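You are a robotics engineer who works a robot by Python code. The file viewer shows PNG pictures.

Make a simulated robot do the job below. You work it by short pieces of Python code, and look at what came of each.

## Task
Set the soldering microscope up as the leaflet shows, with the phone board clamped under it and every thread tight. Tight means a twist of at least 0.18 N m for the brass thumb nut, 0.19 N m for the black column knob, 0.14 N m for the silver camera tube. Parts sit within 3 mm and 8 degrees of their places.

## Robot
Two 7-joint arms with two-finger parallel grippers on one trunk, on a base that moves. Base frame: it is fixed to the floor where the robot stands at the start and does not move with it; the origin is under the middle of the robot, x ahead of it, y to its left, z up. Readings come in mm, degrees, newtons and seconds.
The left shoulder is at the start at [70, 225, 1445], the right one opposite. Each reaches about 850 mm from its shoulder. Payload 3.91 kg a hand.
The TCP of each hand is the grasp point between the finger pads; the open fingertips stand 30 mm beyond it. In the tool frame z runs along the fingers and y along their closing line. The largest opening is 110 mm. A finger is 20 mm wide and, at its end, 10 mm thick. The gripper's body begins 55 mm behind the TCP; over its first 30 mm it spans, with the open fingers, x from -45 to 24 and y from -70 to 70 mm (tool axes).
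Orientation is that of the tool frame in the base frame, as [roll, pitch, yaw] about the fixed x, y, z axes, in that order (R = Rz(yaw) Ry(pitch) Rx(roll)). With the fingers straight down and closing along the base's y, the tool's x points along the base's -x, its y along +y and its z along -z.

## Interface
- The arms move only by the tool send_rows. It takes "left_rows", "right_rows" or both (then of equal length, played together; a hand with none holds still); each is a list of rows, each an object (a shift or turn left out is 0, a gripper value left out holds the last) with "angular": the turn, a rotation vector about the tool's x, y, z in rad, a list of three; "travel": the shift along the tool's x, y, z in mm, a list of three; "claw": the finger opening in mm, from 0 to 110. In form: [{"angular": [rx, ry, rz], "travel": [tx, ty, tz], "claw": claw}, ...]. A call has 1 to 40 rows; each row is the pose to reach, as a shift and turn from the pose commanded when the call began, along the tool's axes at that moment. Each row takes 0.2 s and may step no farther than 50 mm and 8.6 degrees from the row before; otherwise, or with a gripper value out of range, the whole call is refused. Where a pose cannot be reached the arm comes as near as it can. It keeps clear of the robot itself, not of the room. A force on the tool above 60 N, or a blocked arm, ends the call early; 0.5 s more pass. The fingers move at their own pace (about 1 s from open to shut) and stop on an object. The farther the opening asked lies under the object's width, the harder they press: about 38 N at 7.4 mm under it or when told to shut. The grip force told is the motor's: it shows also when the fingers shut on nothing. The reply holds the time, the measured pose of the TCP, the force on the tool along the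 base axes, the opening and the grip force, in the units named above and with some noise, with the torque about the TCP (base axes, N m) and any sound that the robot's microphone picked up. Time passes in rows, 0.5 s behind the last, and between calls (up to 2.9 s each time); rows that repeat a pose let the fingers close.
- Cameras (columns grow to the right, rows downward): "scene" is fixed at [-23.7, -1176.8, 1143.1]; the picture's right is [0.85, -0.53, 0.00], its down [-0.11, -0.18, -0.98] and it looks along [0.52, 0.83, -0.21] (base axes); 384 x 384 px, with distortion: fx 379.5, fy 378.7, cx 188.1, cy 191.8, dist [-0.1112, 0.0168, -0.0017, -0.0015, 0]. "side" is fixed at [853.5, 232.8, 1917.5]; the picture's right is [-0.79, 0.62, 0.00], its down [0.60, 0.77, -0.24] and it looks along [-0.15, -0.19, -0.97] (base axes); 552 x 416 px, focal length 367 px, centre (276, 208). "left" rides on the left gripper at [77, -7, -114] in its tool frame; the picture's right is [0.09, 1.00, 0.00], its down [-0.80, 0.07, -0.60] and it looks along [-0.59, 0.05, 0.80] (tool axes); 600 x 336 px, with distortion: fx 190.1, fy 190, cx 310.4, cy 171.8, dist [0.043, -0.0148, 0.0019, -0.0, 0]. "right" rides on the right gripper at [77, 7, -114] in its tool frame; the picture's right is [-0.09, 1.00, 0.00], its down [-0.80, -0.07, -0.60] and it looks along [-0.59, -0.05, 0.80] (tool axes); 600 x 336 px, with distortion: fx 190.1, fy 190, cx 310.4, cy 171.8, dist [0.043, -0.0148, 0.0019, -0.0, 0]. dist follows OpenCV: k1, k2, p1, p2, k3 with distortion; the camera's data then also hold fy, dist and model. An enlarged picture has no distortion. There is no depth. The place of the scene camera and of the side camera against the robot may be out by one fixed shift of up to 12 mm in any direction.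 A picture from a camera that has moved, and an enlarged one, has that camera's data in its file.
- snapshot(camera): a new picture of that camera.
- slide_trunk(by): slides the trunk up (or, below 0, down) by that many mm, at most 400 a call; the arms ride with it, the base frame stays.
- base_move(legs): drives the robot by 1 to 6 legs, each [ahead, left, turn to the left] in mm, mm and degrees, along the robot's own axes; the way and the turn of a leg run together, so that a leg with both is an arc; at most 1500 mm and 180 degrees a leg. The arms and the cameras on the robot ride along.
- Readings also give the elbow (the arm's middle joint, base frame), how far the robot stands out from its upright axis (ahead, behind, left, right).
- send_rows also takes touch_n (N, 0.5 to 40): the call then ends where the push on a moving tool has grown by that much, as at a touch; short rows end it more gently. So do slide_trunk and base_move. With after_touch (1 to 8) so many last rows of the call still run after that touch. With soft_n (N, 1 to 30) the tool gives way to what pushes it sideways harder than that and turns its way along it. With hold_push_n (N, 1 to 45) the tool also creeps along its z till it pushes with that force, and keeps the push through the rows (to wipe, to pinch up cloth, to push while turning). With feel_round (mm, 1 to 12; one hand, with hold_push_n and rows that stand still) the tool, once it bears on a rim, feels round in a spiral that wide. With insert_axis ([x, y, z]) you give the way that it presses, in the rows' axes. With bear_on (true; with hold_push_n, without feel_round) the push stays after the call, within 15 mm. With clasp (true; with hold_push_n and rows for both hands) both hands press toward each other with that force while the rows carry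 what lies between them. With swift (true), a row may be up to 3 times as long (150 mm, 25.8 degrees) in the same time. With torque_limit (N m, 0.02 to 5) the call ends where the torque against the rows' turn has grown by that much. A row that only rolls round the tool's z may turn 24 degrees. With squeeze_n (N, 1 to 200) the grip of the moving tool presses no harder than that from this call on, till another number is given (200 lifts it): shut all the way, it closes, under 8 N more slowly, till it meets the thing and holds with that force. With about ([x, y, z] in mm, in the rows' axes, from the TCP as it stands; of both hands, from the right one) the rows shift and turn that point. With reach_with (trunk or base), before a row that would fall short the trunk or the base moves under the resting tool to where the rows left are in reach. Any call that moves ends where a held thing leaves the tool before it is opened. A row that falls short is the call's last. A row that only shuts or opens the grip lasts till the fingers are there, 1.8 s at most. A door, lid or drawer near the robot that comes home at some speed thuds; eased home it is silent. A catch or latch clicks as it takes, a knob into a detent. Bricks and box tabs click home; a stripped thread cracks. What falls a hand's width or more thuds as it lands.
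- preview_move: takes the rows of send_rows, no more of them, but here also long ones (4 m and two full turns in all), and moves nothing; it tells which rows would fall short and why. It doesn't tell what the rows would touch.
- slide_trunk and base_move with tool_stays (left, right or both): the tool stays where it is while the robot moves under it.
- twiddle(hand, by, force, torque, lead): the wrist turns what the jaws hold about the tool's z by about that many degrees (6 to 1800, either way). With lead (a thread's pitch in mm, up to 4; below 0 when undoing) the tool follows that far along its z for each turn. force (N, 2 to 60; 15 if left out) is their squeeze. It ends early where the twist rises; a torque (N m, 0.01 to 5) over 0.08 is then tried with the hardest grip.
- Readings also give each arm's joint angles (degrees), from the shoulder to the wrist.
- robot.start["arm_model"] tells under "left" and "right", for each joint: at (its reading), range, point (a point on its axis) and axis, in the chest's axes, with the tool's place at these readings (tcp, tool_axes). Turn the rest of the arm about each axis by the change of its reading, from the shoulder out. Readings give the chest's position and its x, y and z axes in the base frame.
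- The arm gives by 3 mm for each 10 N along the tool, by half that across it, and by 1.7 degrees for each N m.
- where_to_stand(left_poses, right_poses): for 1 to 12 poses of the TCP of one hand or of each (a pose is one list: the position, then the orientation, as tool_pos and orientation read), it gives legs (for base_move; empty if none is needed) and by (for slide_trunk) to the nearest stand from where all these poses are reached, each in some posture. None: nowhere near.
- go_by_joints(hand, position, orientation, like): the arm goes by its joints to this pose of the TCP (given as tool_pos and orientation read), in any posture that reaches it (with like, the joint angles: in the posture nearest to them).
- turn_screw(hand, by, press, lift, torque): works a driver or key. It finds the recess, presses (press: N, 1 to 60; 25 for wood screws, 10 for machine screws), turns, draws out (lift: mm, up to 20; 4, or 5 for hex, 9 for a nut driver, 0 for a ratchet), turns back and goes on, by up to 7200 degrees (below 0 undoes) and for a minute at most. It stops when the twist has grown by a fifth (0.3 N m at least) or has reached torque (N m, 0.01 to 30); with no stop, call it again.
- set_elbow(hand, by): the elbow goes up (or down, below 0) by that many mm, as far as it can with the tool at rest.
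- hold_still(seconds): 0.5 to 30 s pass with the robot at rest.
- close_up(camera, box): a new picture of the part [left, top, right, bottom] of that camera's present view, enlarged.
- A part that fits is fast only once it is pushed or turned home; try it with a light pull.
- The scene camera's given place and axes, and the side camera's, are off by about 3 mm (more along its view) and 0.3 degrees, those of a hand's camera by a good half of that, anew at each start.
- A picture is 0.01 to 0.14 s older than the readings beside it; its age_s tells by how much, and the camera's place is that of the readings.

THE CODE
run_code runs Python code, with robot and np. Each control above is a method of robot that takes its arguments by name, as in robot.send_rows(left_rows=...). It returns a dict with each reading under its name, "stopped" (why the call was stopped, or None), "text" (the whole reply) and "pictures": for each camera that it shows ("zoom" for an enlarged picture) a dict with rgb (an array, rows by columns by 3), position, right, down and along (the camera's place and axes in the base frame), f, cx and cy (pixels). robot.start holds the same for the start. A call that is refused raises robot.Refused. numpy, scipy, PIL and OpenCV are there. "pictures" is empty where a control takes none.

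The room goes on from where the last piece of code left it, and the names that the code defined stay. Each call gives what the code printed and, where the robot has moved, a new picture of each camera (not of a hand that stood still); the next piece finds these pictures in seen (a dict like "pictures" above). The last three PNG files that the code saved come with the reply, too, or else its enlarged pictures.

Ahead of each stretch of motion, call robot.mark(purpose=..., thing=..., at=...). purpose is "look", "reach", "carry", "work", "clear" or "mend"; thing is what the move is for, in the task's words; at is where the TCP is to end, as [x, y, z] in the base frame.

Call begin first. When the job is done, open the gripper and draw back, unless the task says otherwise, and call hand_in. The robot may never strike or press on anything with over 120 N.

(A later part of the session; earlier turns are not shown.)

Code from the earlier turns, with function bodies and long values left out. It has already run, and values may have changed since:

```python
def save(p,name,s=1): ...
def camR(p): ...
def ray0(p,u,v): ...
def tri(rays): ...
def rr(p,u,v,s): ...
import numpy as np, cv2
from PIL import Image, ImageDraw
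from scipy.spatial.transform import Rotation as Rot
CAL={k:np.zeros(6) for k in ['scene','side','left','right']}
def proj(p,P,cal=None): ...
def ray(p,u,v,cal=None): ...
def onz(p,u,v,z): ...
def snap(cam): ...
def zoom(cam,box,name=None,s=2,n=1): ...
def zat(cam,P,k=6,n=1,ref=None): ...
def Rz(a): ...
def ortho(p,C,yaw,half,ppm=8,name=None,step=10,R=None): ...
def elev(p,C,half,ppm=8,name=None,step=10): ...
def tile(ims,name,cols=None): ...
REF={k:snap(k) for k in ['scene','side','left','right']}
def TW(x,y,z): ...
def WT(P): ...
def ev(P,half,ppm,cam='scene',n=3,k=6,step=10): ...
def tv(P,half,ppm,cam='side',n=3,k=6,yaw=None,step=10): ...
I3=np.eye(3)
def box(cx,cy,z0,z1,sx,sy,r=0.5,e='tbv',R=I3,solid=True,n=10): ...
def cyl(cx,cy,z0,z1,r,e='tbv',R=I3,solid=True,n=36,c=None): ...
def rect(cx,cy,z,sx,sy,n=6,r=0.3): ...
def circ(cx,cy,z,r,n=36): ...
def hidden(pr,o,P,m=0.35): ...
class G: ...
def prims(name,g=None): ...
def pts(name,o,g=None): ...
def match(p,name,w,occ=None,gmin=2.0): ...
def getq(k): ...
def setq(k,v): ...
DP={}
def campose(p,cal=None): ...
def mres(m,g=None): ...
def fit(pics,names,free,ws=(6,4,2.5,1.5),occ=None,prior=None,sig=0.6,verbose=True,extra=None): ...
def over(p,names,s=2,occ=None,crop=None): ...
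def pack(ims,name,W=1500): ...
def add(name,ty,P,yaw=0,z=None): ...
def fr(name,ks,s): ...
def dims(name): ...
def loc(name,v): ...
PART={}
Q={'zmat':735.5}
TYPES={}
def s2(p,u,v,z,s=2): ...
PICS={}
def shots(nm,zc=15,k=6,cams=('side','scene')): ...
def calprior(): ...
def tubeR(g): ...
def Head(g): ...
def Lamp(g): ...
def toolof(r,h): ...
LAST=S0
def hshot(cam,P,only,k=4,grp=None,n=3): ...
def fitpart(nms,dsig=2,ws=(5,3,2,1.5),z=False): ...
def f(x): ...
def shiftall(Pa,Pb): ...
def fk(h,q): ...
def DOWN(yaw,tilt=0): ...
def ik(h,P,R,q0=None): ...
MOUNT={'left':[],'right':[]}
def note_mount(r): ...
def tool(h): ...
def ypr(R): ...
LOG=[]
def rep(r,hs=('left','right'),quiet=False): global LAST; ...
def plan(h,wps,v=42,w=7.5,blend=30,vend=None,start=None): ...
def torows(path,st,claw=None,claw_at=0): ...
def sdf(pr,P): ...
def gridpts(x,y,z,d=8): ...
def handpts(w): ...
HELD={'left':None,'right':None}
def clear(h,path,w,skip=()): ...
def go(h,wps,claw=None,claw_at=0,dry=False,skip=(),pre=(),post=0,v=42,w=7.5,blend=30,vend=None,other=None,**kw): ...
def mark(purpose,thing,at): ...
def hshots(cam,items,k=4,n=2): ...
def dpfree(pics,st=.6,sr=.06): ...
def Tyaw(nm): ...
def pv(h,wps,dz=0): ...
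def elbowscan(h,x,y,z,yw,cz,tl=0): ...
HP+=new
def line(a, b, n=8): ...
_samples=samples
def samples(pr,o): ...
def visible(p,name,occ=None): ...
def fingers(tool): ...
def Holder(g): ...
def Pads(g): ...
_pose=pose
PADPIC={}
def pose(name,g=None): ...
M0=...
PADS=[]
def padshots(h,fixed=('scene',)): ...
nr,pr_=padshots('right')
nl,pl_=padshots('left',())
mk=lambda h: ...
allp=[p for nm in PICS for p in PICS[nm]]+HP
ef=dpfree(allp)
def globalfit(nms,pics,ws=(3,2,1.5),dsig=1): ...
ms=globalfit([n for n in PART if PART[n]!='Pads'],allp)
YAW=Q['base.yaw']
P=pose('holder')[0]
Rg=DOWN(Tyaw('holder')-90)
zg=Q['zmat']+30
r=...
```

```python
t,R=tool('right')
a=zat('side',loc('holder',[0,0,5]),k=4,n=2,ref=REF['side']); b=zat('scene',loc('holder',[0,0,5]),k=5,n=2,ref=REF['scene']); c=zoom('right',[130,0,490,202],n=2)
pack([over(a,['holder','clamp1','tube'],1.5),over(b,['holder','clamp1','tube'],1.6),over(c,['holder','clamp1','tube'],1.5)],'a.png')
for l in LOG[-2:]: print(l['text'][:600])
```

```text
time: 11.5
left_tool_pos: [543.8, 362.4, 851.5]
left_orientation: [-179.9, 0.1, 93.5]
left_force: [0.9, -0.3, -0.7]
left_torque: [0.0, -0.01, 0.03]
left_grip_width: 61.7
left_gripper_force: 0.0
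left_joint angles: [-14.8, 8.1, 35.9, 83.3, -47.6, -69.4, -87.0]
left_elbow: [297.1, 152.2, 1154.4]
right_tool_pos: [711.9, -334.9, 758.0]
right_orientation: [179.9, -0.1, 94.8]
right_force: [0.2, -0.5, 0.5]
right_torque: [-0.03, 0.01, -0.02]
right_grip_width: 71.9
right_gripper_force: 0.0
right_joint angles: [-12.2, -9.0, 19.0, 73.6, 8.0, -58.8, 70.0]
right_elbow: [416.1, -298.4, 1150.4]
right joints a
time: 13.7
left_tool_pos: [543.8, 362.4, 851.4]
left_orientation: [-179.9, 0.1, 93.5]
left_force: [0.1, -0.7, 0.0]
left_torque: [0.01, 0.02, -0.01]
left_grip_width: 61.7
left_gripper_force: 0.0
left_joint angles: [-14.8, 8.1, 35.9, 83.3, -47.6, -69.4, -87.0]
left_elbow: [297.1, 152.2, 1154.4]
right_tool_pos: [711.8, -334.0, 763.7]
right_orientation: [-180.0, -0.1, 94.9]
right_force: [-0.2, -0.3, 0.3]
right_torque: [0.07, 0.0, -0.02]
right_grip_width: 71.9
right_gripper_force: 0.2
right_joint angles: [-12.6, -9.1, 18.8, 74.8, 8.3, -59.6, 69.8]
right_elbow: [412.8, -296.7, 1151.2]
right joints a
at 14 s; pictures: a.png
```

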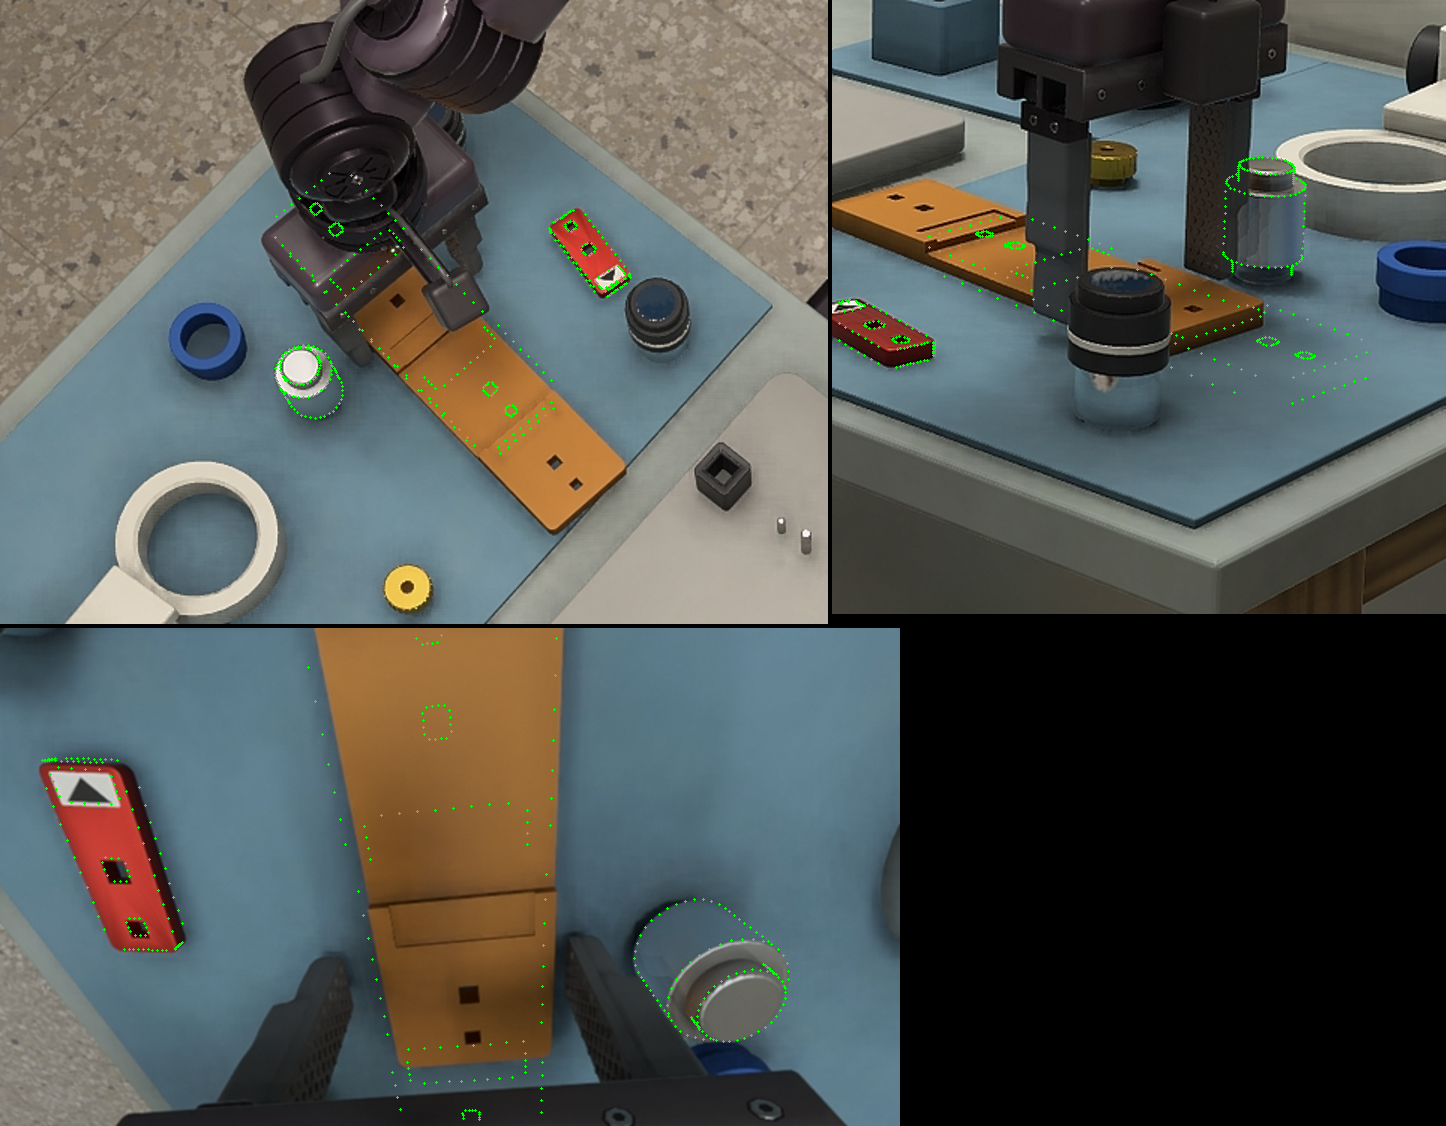

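```python
P1=onz(a,555/1.5,463/1.5,Q['zmat']+10);P2=onz(a,398/1.5,301/1.5,Q['zmat']+10); print(np.linalg.norm(P1-P2))
c0=(P1+P2)/2; Q['holder.x'],Q['holder.y']=c0[:2]; Q['holder.yaw']=np.degrees(np.arctan2(*(P1-P2)[1::-1]))-90
# older pictures no longer show the holder where it is
def retire(nm):
    global HP
    PICS.pop(nm,None); HP=[p for p in HP if nm not in p['only']]
retire('holder');PICS.pop('holder2')
def tools(): return [(*tool(h),LAST[h+'_grip_width']) for h in('left','right')]
def fshots(nm,v=(0,0,5),k=6,cams=('side','scene'),n=3,only=None):
    tl=tools(); return [dict(zat(c,loc(nm,v),k=k,n=n,ref=REF[c]),only=only or [nm],tools=tl) for c in cams]
ps=fshots('holder',k=5.5)+hshots('right',['clamp1','tube',('holder',[0,-50,10])],k=3)
ef=dpfree(ps,1.5,.1)
fit(ps,['holder','clamp1','tube'],{**fr('holder','x y',3),'holder.yaw':3,**ef},ws=(5,3,1.5)); print(DP[ps[-1]['grp']])
print(WT(pose('holder')[0]),Tyaw('holder'))
def survey(name='c.png'):
    p=zoom('side',[90,80,430,336],n=2); p['tools']=tools(); over(p,[n for n in PART if PART[n]!='Pads'],2.6).save(name)
survey()
```

```text
136.25458568162074
holder.x=709.31(0.06) holder.y=-275.06(0.07) holder.yaw=5.38(0.05)
  res: side/holder:139,0.14 scene/holder:141,0.20 right/clamp1:120,0.21 right/tube:52,0.62 right/holder:77,0.12
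[ 0.17 -0.39 -0.26 -0.   -0.03  0.11]
[  41.95 -279.49  723.93] -6.863176754742173
at 14 s; pictures: c.png
```

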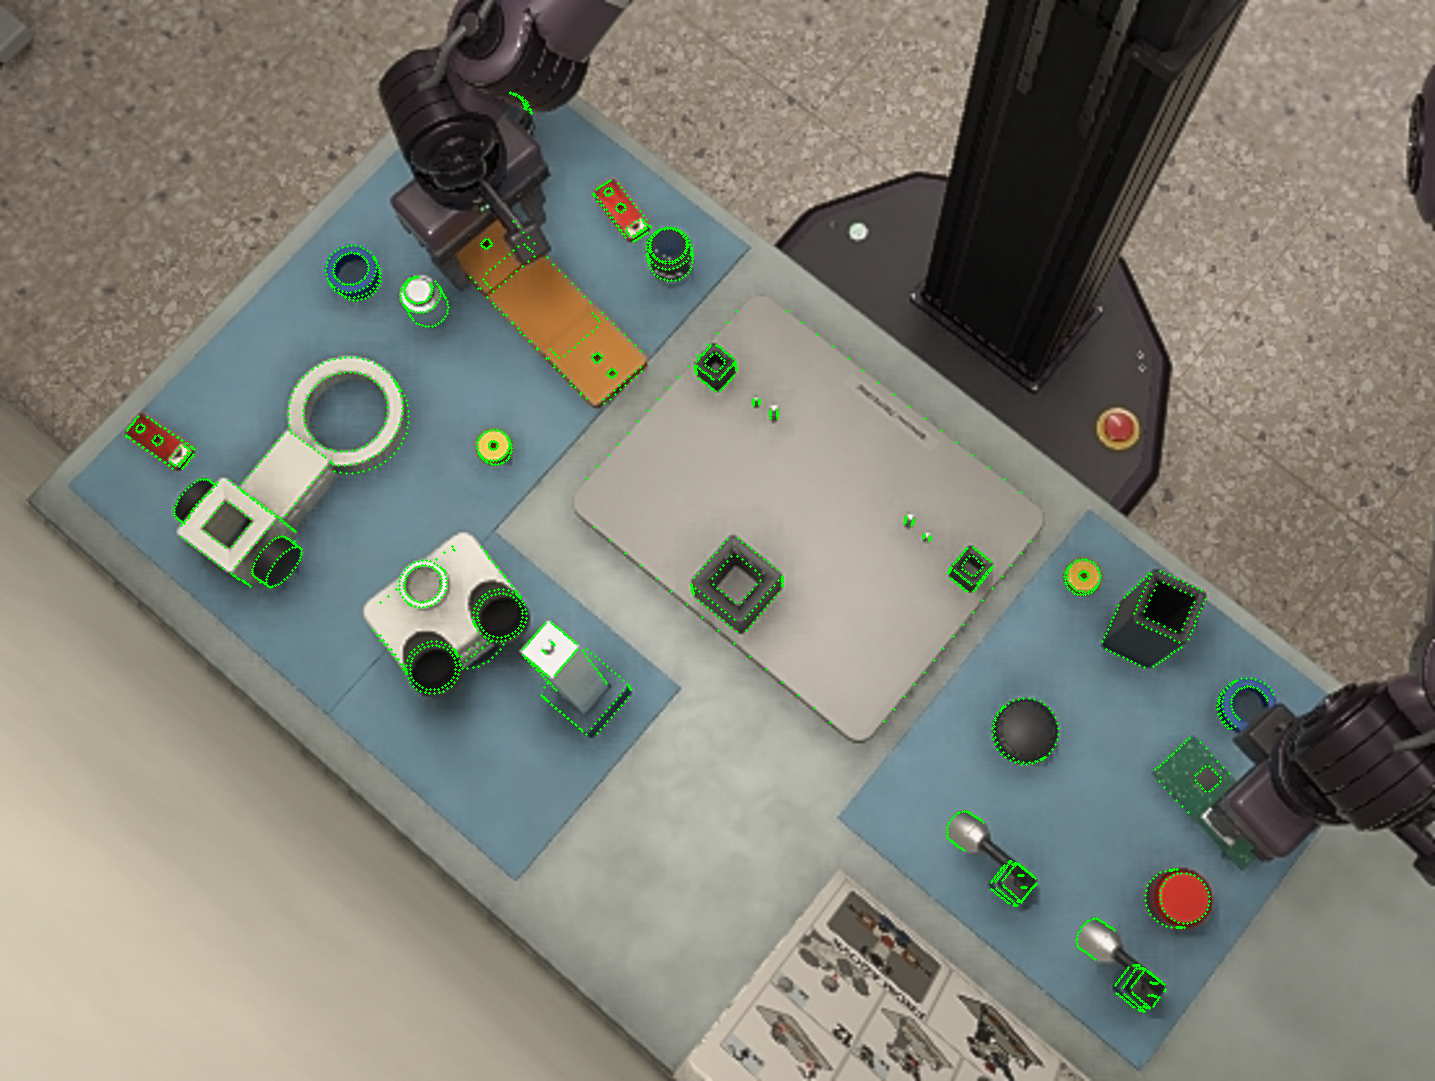

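```python
def tool(h):
    m=np.mean(MOUNT[h],0); p=snap(h); Rc=camR(p); o=np.array(p['position'],float); d=DP.get('%s%d'%(h[0],len(LOG)),np.zeros(6))
    o=o+Rc@d[:3]; Rc=Rc@Rot.from_rotvec(np.radians(d[3:])).as_matrix(); R=Rc@Rot.from_rotvec(m[3:]).as_matrix().T
    return o-R@m[:3],R
print(WT(tool('right')[0]))
P=pose('holder')[0]; Rg=DOWN(Tyaw('holder')-90)
mark('mend','orange board holder',[P[0],P[1],755])
r=go('right',[([P[0],P[1],763],Rg),([P[0],P[1],755.0],Rg)],v=25,blend=6)
ps=fshots('holder',k=5.5)+hshots('right',['clamp1','tube',('holder',[0,50,10])],k=3)
fit(ps,['holder','clamp1','tube'],{**fr('holder','x y',3),'holder.yaw':3,**dpfree(ps,1.5,.1)},ws=(5,3,1.5)); print(DP[ps[-1]['grp']])
print(WT(pose('holder')[0]),Tyaw('holder'),WT(tool('right')[0]),ypr(tool('right')[1]))
pack([over(p,p['only'],1.3,crop=30) for p in ps],'a.png')
```

```text
[  31.5  -338.03  762.86]
t=15.4 stopped=None  {"right joints allow a turn about the tool's z of": [0.0, -360.0]}
   right T [  41.18 -280.67  755.7 ] ypr [-96.85   0.02  -0.08] F [-0.15  0.24  1.  ] M [0.02 0.02 0.  ] w 71.9 0.1 q [-12  -9   8  72  13 -58  76]
holder.x=709.39(0.11) holder.y=-275.02(0.11) holder.yaw=5.40(0.10)
  res: side/holder:87,0.09 scene/holder:113,0.22 right/clamp1:91,0.09 right/holder:49,0.23
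[ 0.54 -0.75 -0.52  0.    0.   -0.02]
[  42.03 -279.48  723.93] -6.846512055841695 [  41.9  -279.88  755.67] [-96.84   0.03  -0.08]
at 15 s; pictures: scene, right, side, a.png
```

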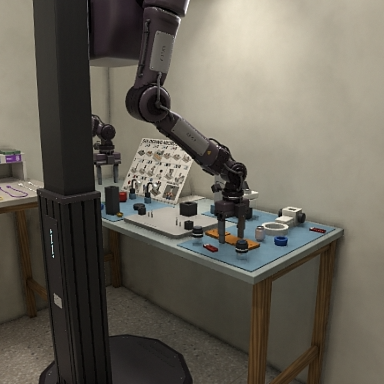

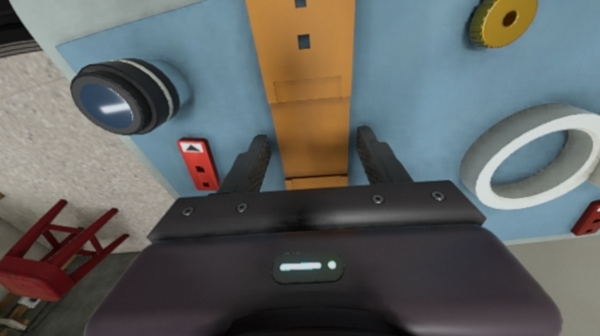

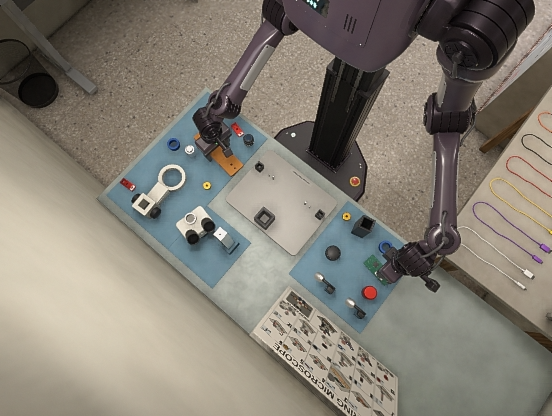

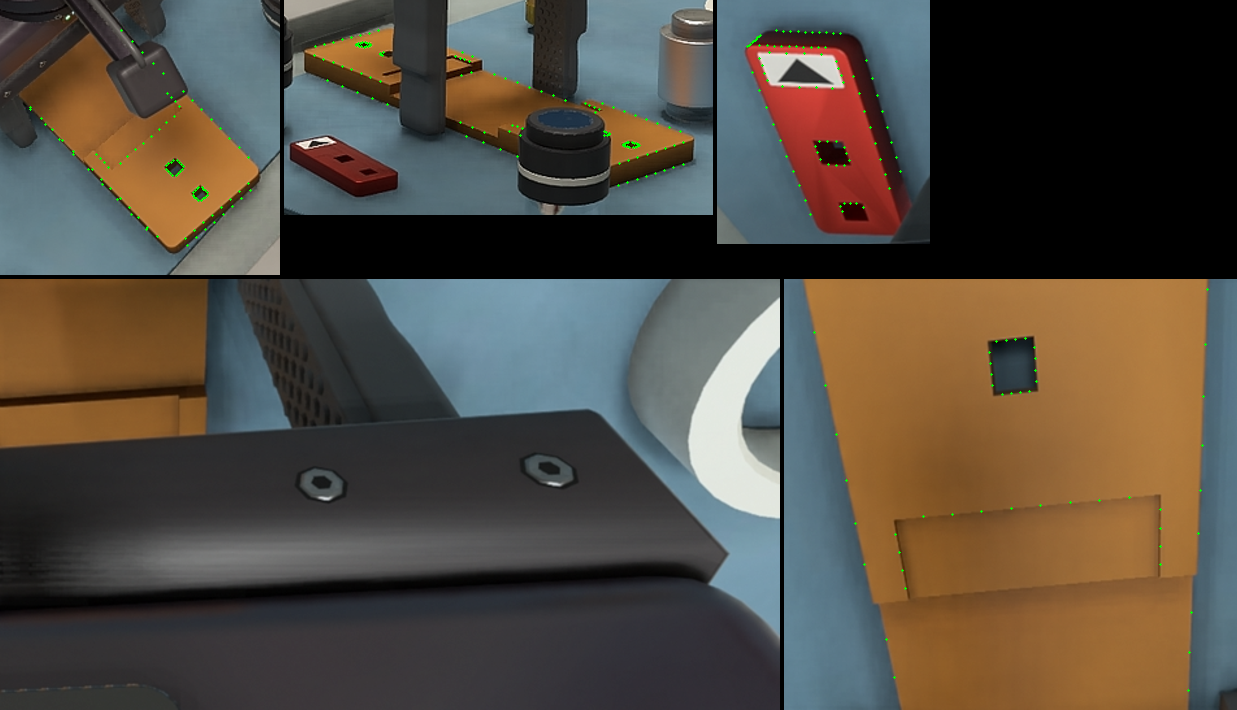

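```python
def setpose(nm,t,R):
    # R = tilt * Rz(yaw)
    z=R[:,2]; ax=np.cross([0,0,1.],z); s=np.linalg.norm(ax); rv=ax/s*np.arctan2(s,z[2]) if s>1e-9 else np.zeros(3)
    M=Rot.from_rotvec(rv).as_matrix().T@R; y=np.degrees(np.arctan2(M[1,0],M[0,0]))
    Q.update({nm+'.x':t[0],nm+'.y':t[1],nm+'.z':t[2],nm+'.rx':np.degrees(rv[0]),nm+'.ry':np.degrees(rv[1]),nm+'.yaw':y})
def attach(h,nm,centre=True,tl=None):
    t,R=tl or tool(h); tp,Rp=pose(nm); d=R.T@(tp-t); HELD[h]=(nm,d,R.T@Rp); retire(nm); print(nm,'in tool',d)
def follow(h):
    nm,d,Rr=HELD[h]; t,R=tool(h); setpose(nm,t+R@d,R@Rr)
def toolfor(h,P,Rp):
    nm,d,Rr=HELD[h]; R=Rp@Rr.T; return np.array(P)-R@d,R
mark('reach','orange board holder',tool('right')[0])
t,R=tool('right')
r=rep(robot.send_rows(right_rows=[dict(travel=[0,0,.6]),dict(travel=[0,0,.6],claw=0)]),['right'])
attach('right','holder',tl=(t+R@[0,0,.6],R))
Pt,Rt=toolfor('right',TW(0,0,769),Rz(YAW))
wps=[(t+[0,0,58],R),(Pt+[0,0,12],Rt),(Pt,Rt)]
go('right',wps,dry=True)
```

```text
t=16.9 stopped=None  {"right joints allow a turn about the tool's z of": [0.0, -360.0]}
   right T [  42.05 -279.65  754.49] ypr [-96.72   0.06  -0.01] F [-0.59  0.13  2.1 ] M [-0.21 -0.02 -0.05] w 57.2 37.8 q [-12  -9   8  72  13 -58  76]
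holder in tool [ 0.38  0.1  31.15]
right 11 rows; clear padsr4:-1 *padsr4:6 *mat:12 mat:13 *base:17 base:19
   every row is in reach
at 17 s; pictures: scene, right, side
```

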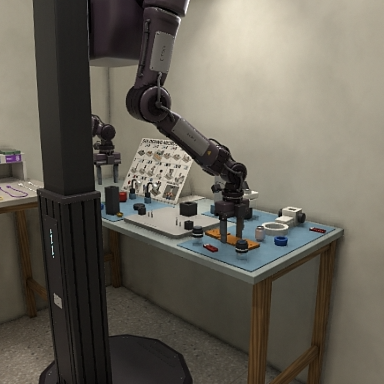

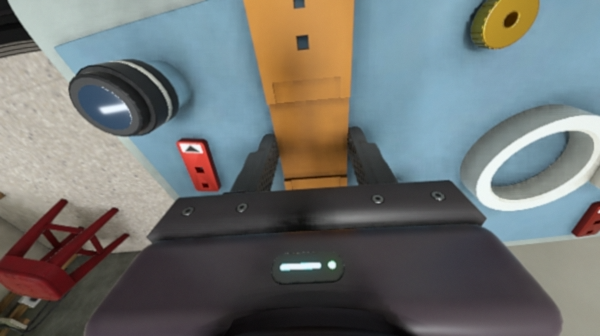

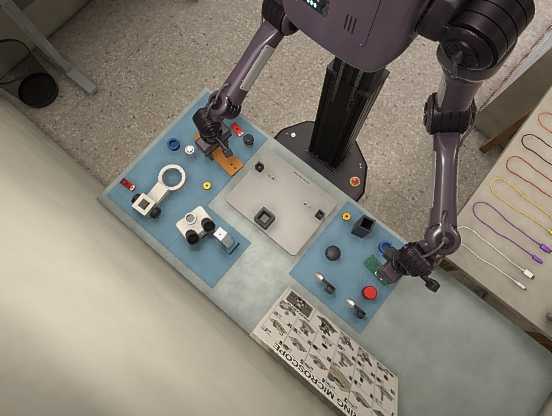

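```python
_clear=clear
def clear(h,path,w,skip=()): return _clear(h,path,w,list(skip)+[n for n in PART if PART[n]=='Pads'])
mark('carry','orange board holder',Pt)
r=go('right',wps,v=38)
follow('right')
def held6(nm,st=2,sr=1.5,yaw=True):
    d={nm+'.x':st,nm+'.y':st,nm+'.z':st,nm+'.rx':sr,nm+'.ry':sr}
    if yaw: d[nm+'.yaw']=sr
    return d
def showT(nm):
    t,R=pose(nm); z=Rz(YAW).T@R[:,2]; print(nm,'T',WT(t),'yaw %.2f lean x %.2f y %.2f'%(Tyaw(nm),np.degrees(np.arcsin(z[0])),np.degrees(np.arcsin(z[1]))))
ps=fshots('holder',k=5,only=['holder','base'])+hshots('right',[('holder',[0,60,10]),('holder',[0,0,5]),('base',[0,128,20]),('base',[125,0,30]),'nutL'],k=3)
fit(ps,['holder','base','nutL'],{**held6('holder'),**dpfree(ps,1.5,.1)},ws=(8,5,3,1.5)); print(DP[ps[-1]['grp']])
showT('holder'); print(WT(tool('right')[0]),ypr(tool('right')[1]))
pack([over(p,p['only'],1.5 if p['cam']!='right' else 1,crop=30) for p in ps],'a.png')
```

```text
t=20.3 stopped=None  {"right joints allow a turn about the tool's z of": [0.0, -360.0]}
   right T [ -0.9   -0.8  800.41] ypr [-90.03   0.06  -0.26] F [-0.08  0.12 -1.3 ] M [0.02 0.01 0.01] w 57.2 38.2 q [ -6  -7 -46  67  22 -65 116]
out of view base
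out of view nutL
holder.x=608.14(0.10) holder.y=-10.67(0.09) holder.z=769.84(0.08) holder.rx=0.43(0.08) holder.ry=-0.14(0.22) holder.yaw=12.19(0.06)
  res: side/holder:125,0.13 side/base:327,0.46 scene/holder:148,0.22 scene/base:321,0.24 right/holder:53,0.13 right/holder:23,0.14 right/base:105,0.41
[ 0.84 -0.65 -0.85 -0.06  0.01  0.05]
holder T [ -0.84   0.34 769.84] yaw -0.06 lean x -0.23 y -0.39
[  0.04   0.03 800.78] [-90.07   0.03  -0.2 ]
at 20 s; pictures: scene, right, side, a.png
```

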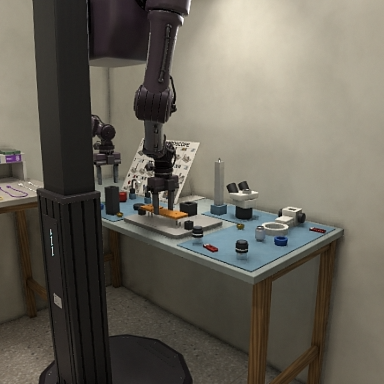

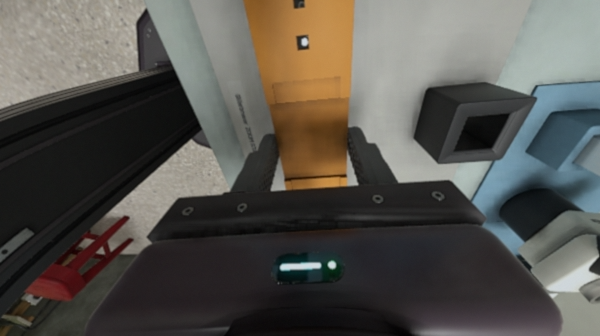

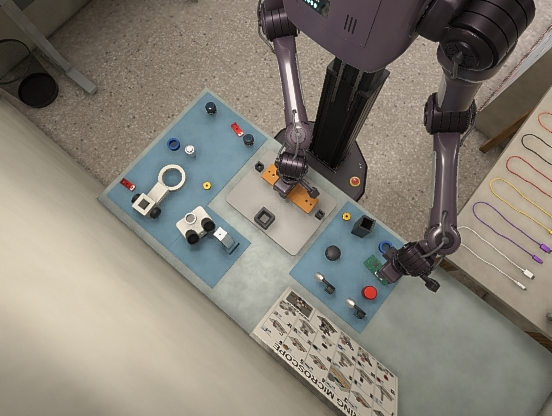

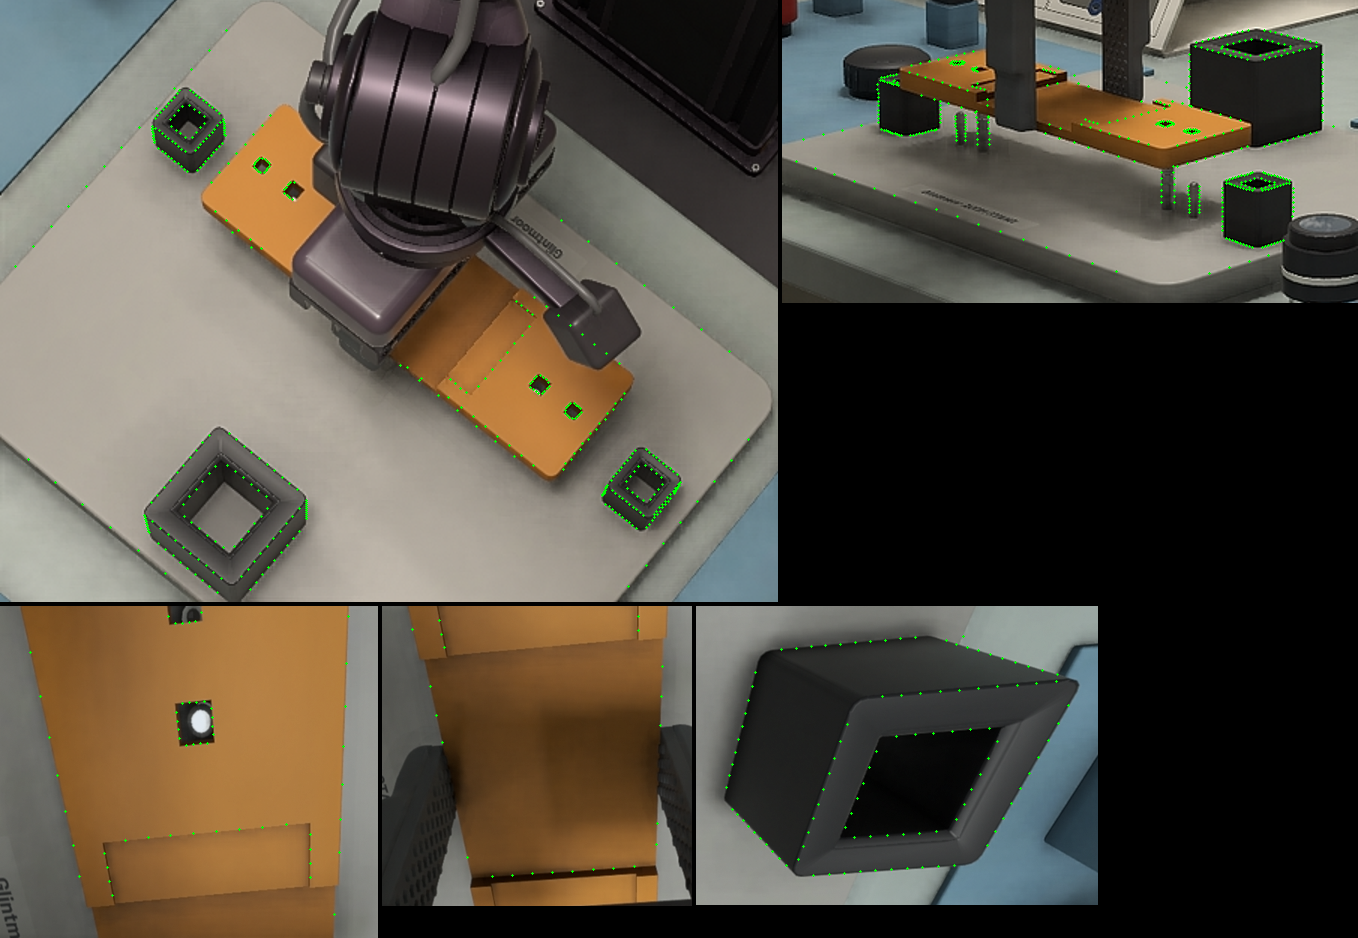

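```python
def insert(h,Pp,Rp,first=1.5,over_=1.0,step=4.5,touch=6,lastslow=True,**kw):
    "bring the held part to pose (Pp,Rp) along the part's own axis"
    nm=HELD[h][0]; st=tool(h); t,R=st; tp,Rq=pose(nm); HELD[h]=(nm,R.T@(tp-t),R.T@Rq)
    Pt,Rt=toolfor(h,Pp,Rp); a=Rp[:,2]; D=(tp-np.array(Pp))@a
    n=max(1,int(np.ceil((D-first-2)/step))); ds=[D-first*.4,D-first]+list(np.linspace(D-first,2,n+1)[1:])+[.5,-over_]
    path=[(Pt+a*d,Rt,0) for d in ds]; print('to go %.1f'%D,'lateral',Rz(YAW).T@(np.array(Pp)+a*D-tp))
    r=rep(robot.send_rows(**{h+'_rows':torows(path,st)},touch_n=touch,**kw),[h]); follow(h); showT(nm); return r
mark('carry','orange board holder',TW(0,0,768.7))
r=insert('right',TW(0,0,Q['base.z']),Rz(YAW))
ps=fshots('holder',k=5,only=['holder','base'])+hshots('right',[('holder',[0,60,10]),('base',[125,0,30])],k=3)
fit(ps,['holder','base'],{**held6('holder'),**dpfree(ps,1.5,.1)},ws=(5,3,1.5)); showT('holder')
pack([over(p,p['only'],1.5 if p['cam']!='right' else 1,crop=30) for p in ps[1:3]],'a.png')
```

```text
to go 32.2 lateral [ 0.84 -0.34  0.  ]
t=22.8 stopped=None  {"right joints allow a turn about the tool's z of": [0.0, -290.0]}
   right T [  0.92  -0.21 769.  ] ypr [-90.09   0.18   0.2 ] F [-2.23 -1.77  3.6 ] M [ 0.22 -0.07  0.01] w 57.2 37.7 q [ -1  -7 -48  57  12 -61 128]
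holder T [ -0.04  -0.12 738.05] yaw -0.09 lean x -0.08 y 0.01
holder.x=608.97(0.11) holder.y=-10.36(0.10) holder.z=737.98(0.09) holder.rx=-0.00(0.09) holder.ry=0.10(0.26) holder.yaw=12.17(0.08)
  res: side/holder:113,0.18 side/base:356,0.47 scene/holder:121,0.20 scene/base:334,0.24 right/holder:49,0.14 right/base:82,0.51
holder T [  0.04   0.47 737.98] yaw -0.08 lean x 0.10 y -0.02
at 23 s; pictures: scene, right, side, a.png
```

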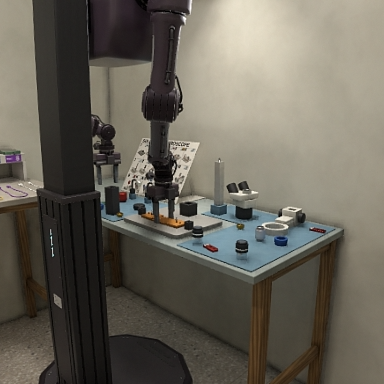

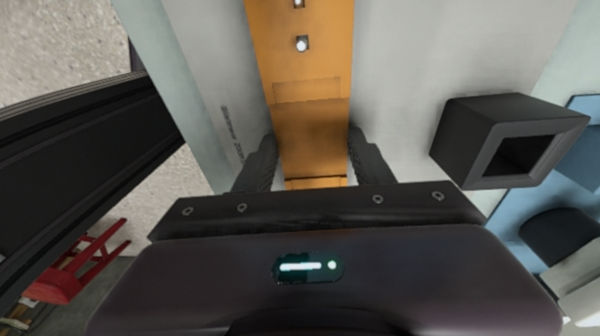

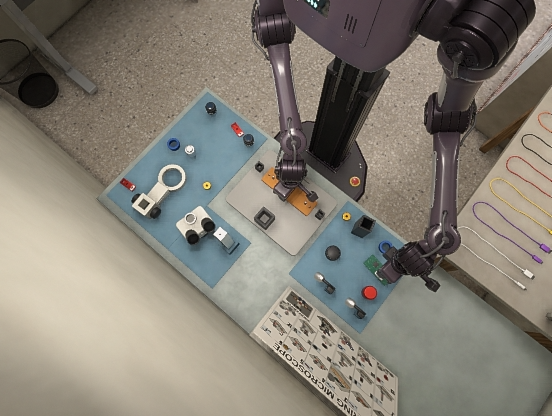

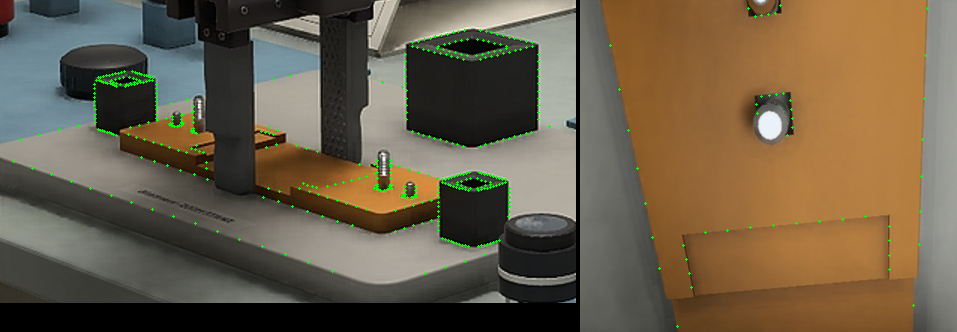

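```python
def release(h,P=None,R=None):
    nm=HELD[h][0]; HELD[h]=None
    if P is not None: setpose(nm,P,R)
release('right',TW(0,0.1,Q['base.z']),Rz(YAW))
# check the board before the left hand goes down
ps=fshots('board',(0,0,0),cams=('side',))+hshots('left',['board','cam','cupL','lst1'],k=3)
fit(ps,['board','cam','cupL','lst1'],{**fr('board','x y',2),'board.yaw':2,**dpfree(ps,1.5,.1)},ws=(5,3,1.5)); print(WT(tool('left')[0]))
t,R=tool('right'); C=pose('clamp1')[0]; B=pose('board')[0]
wps=[(t+[0,0,50],R),([C[0],C[1],825],DOWN(Tyaw('clamp1')-90)),([C[0],C[1],785],DOWN(Tyaw('clamp1')-90))]
args=dict(pre=[dict(claw=70)]*3,claw=40,claw_at=1.1,other=dict(wps=[([B[0],B[1],757.8],DOWN(Tyaw('board')-90))],v=15,skip=['board']))
go('right',wps,dry=True,**args)
```

```text
board.x=545.49(0.09) board.y=364.92(0.07) board.yaw=3.24(0.18)
  res: side/board:46,0.13 left/board:116,0.21 left/cam:68,0.38 left/cupL:71,0.18 left/lst1:62,0.42
[ 14.19 378.93 851.58]
right 15 rows; clear holder:8 base:13 eye1:20 clamp1:26 mat:27 eye2:76
left 9 rows; clear mat:4 cam:9 cupL:13 sleeve:57 lamp2:64 lamp1:85
   every row is in reach
at 23 s; pictures: scene, side, 670_zoom.png, 672_zoom.png, 673_zoom.png
```

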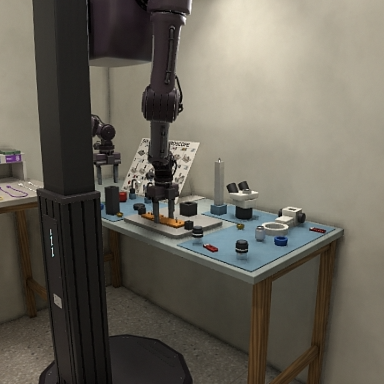

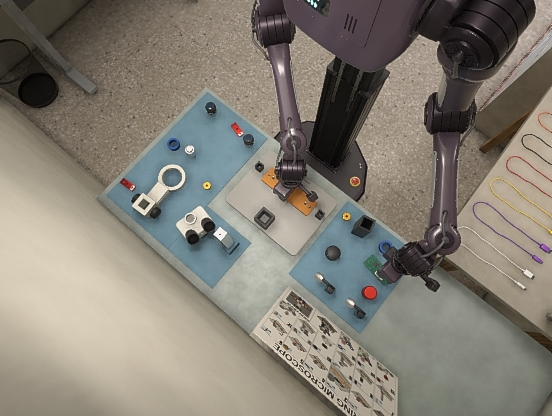

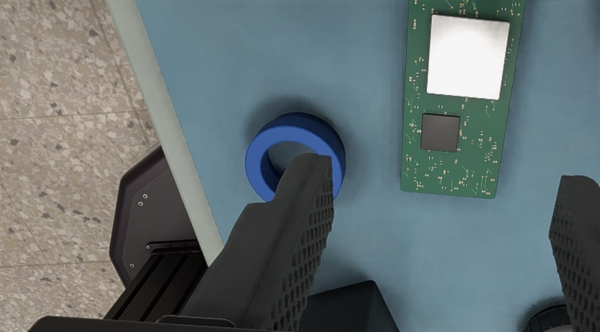

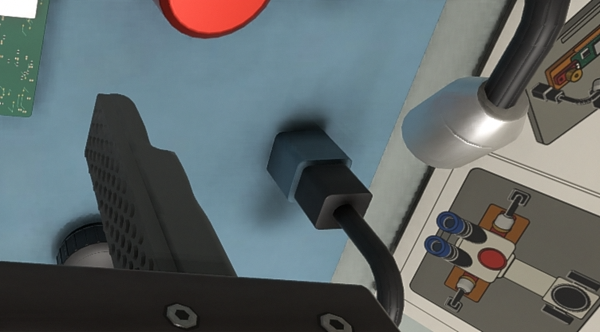

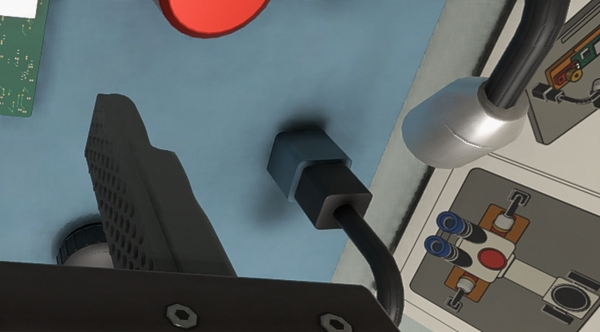

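```python
def nopic(): Image.new('RGB',(8,8)).save('a.png')
mark('reach','phone board',[B[0],B[1],757.8])
r=go('right',wps,**args)
ps=fshots('board',(0,0,0),cams=('side',))+hshots('left',['board','cam','cupL'],k=3)
fit(ps,['board','cam','cupL'],{**fr('board','x y',2),'board.yaw':2,**dpfree(ps,1.5,.1)},ws=(8,5,3,1.5)); print(DP[ps[-1]['grp']],WT(tool('left')[0]),WT(pose('board')[0]))
HP+=ps[1:]
ps2=fshots('holder',k=5,only=['holder','base'])
fit(ps2,['holder'],held6('holder',1,.3),ws=(3,1.5)); showT('holder')
pack([over(p,p['only'],1.3,crop=60) for p in ps]+[over(ps2[1],['holder'],2,crop=30)],'a.png')
```

```text
t=26.6 stopped=None  {"left joints allow a turn about the tool's z of": [200.0, -360.0], "right joints allow a turn about the tool's z of": [50.0, -360.0]}
   right T [ -62.29 -285.68  783.34] ypr [-104.07   -0.06    0.07] F [ 0.48  0.31 -0.8 ] M [-0.02 -0.02  0.02] w 40.2 0.0 q [-33   9  -5  91  -8 -57 120]
   left T [ 19.61 381.21 758.19] ypr [-98.77   0.12   0.01] F [-0.15 -0.68 -0.4 ] M [0.01 0.01 0.  ] w 61.7 0.1 q [-10  16  22  60 -31 -52 -93]
board.x=545.54(0.09) board.y=364.99(0.10) board.yaw=3.06(0.15)
  res: side/board:19,0.17 left/board:86,0.25 left/cam:74,0.47 left/cupL:25,0.26
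[-1.18 -0.22  0.29 -0.06 -0.09 -0.02] [ 18.22 381.18 757.9 ] [ 17.68 380.73 731.95]
holder.x=609.34(0.09) holder.y=-10.38(0.11) holder.z=737.97(0.08) holder.rx=-0.00(0.07) holder.ry=0.03(0.18) holder.yaw=12.20(0.08)
  res: side/holder:171,0.17 scene/holder:150,0.21
holder T [  0.4    0.36 737.97] yaw -0.05 lean x 0.03 y -0.01
at 27 s; pictures: scene, right, left, side, a.png
```

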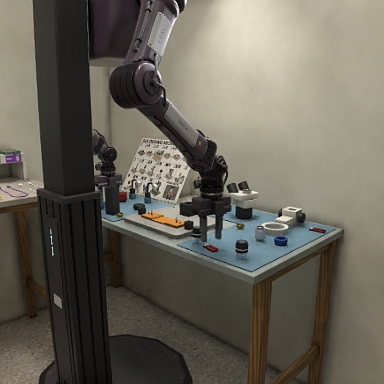

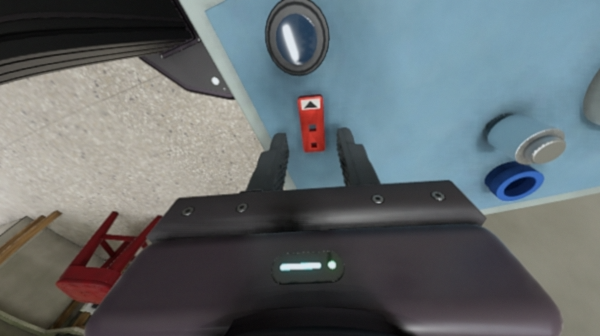

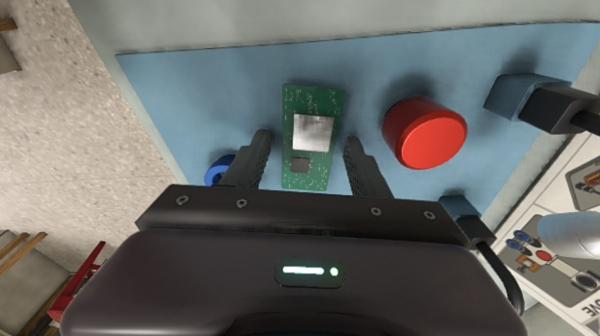

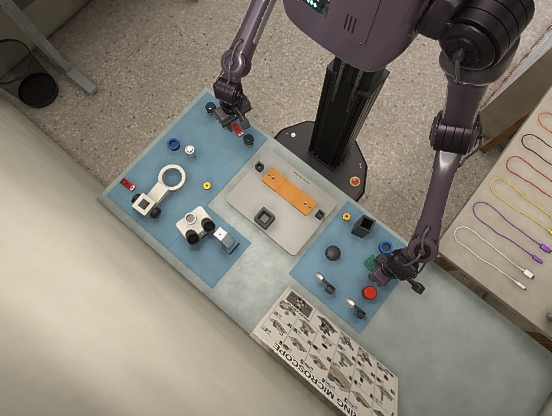

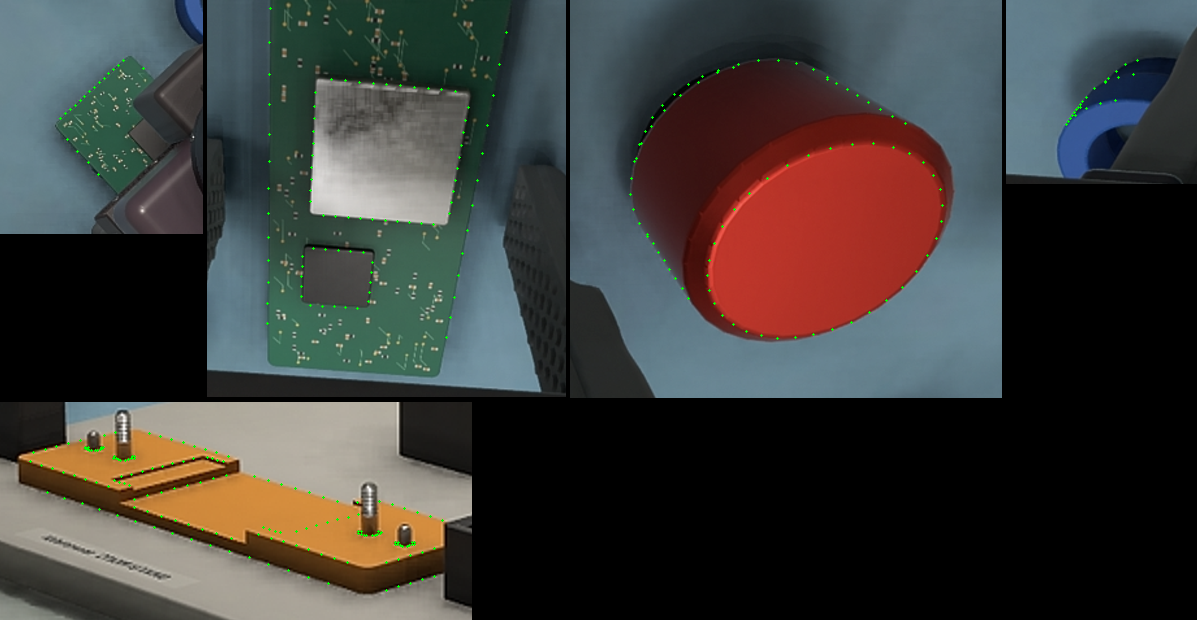

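```python
Q['base.z']=737.9
t,R=tool('left'); mark('reach','phone board',t)
r=rep(robot.send_rows(left_rows=[dict(claw=0)],squeeze_n=16),['left'])
attach('left','board',tl=(t,R))
H=pose('holder')[0]
Pt,Rt=toolfor('left',[H[0],H[1],755],Rz(Q['holder.yaw']))
wps=[(t+[0,0,50],R),(TW(40,255,815),DOWN(-95)),(Pt+[0,0,30],Rt),(Pt,Rt)]
go('left',wps,dry=True)
p=fshots('holder',(0,45,10),cams=('scene',),n=4)[0]
ortho(p,loc('holder',[0,48.5,10]),0,(8,30),16,'a.png',2,R=Rz(YAW)@np.array([[0,0,1.],[-1,0,0],[0,-1,0]]).T)
```

```text
t=28.2 stopped=None  {'left_mean force': [-0.06, -0.07, 0.04], 'right_mean force': [-0.02, 0.01, 0.03], "left joints allow a turn about the tool's z of": [200.0, -360.0]}
   left T [ 18.63 379.88 757.96] ypr [-98.89   0.07  -0.  ] F [0.12 0.08 0.2 ] M [0.   0.01 0.05] w 43.4 13.8 q [-10  16  21  60 -31 -52 -93]
board in tool [-0.48 -0.38 25.95]
left 14 rows; clear *holder:6 holder:8 base:13 *base:16 mat:16 cam:17
   every row is in reach
at 28 s; pictures: scene, left, side, a.png
```

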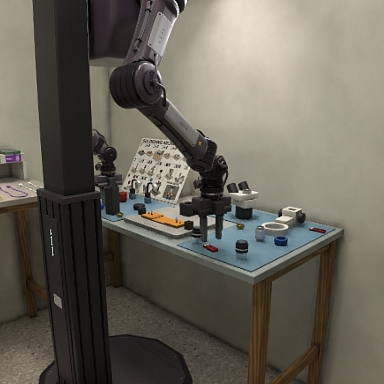

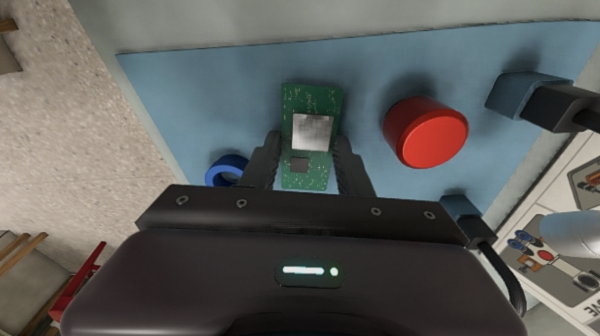

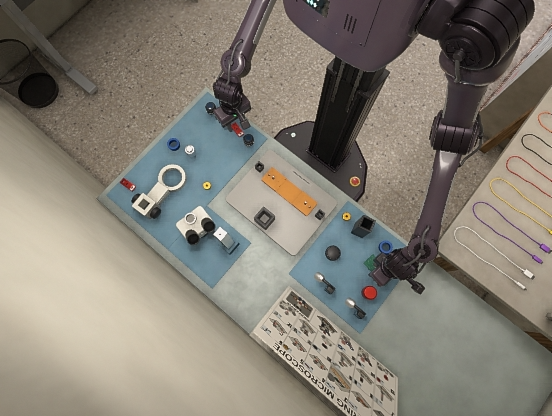

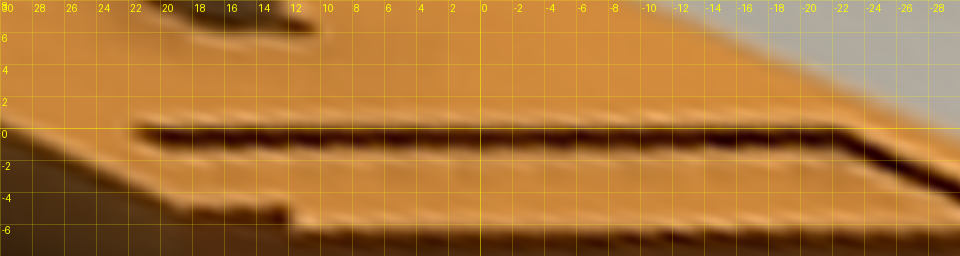

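```python
mark('carry','phone board',Pt)
r=go('left',wps,v=38)
follow('left')
ps=fshots('board',(0,0,0),k=5.5,only=['board','holder','base'])+hshots('left',['board',('holder',[0,60,10]),('base',[125,0,30])],k=3)
ps[2]['only']=ps[3]['only']=['board','holder']
fit(ps,['board','holder','base'],{**held6('board'),**dpfree(ps,1.5,.1)},ws=(8,5,3,1.5)); print(DP[ps[-1]['grp']])
showT('board'); print(WT(tool('left')[0]),ypr(tool('left')[1]))
pack([over(p,p['only'],2 if p['cam']=='scene' else 1.2,crop=30) for p in ps[:4]],'a.png')
```

```text
t=32.4 stopped=None  {"left joints allow a turn about the tool's z of": [250.0, -40.0]}
   left T [  2.16   1.9  779.96] ypr [-89.84   0.22  -0.05] F [ 0.24 -0.77 -0.4 ] M [ 0.02 -0.01 -0.01] w 43.4 14.1 q [-13   4 -34  77   9 -64 -63]
board.x=607.98(0.09) board.y=-8.85(0.09) board.z=754.43(0.12) board.rx=0.36(0.22) board.ry=0.51(0.38) board.yaw=12.39(0.13)
  res: side/board:35,0.40 side/holder:111,0.15 side/base:346,0.43 scene/board:74,0.38 scene/holder:127,0.40 scene/base:284,0.54 left/board:77,0.26 left/holder:5,0.43 left/board:34,0.23 left/holder:35,0.52 left/base:82,0.37
[-1.84 -0.3  -0.7  -0.   -0.09  0.08]
board T [ -0.6    2.15 754.43] yaw 0.14 lean x 0.42 y -0.46
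[  0.07   2.35 780.36] [-89.96   0.24  -0.05]
at 32 s; pictures: scene, left, side, a.png
```

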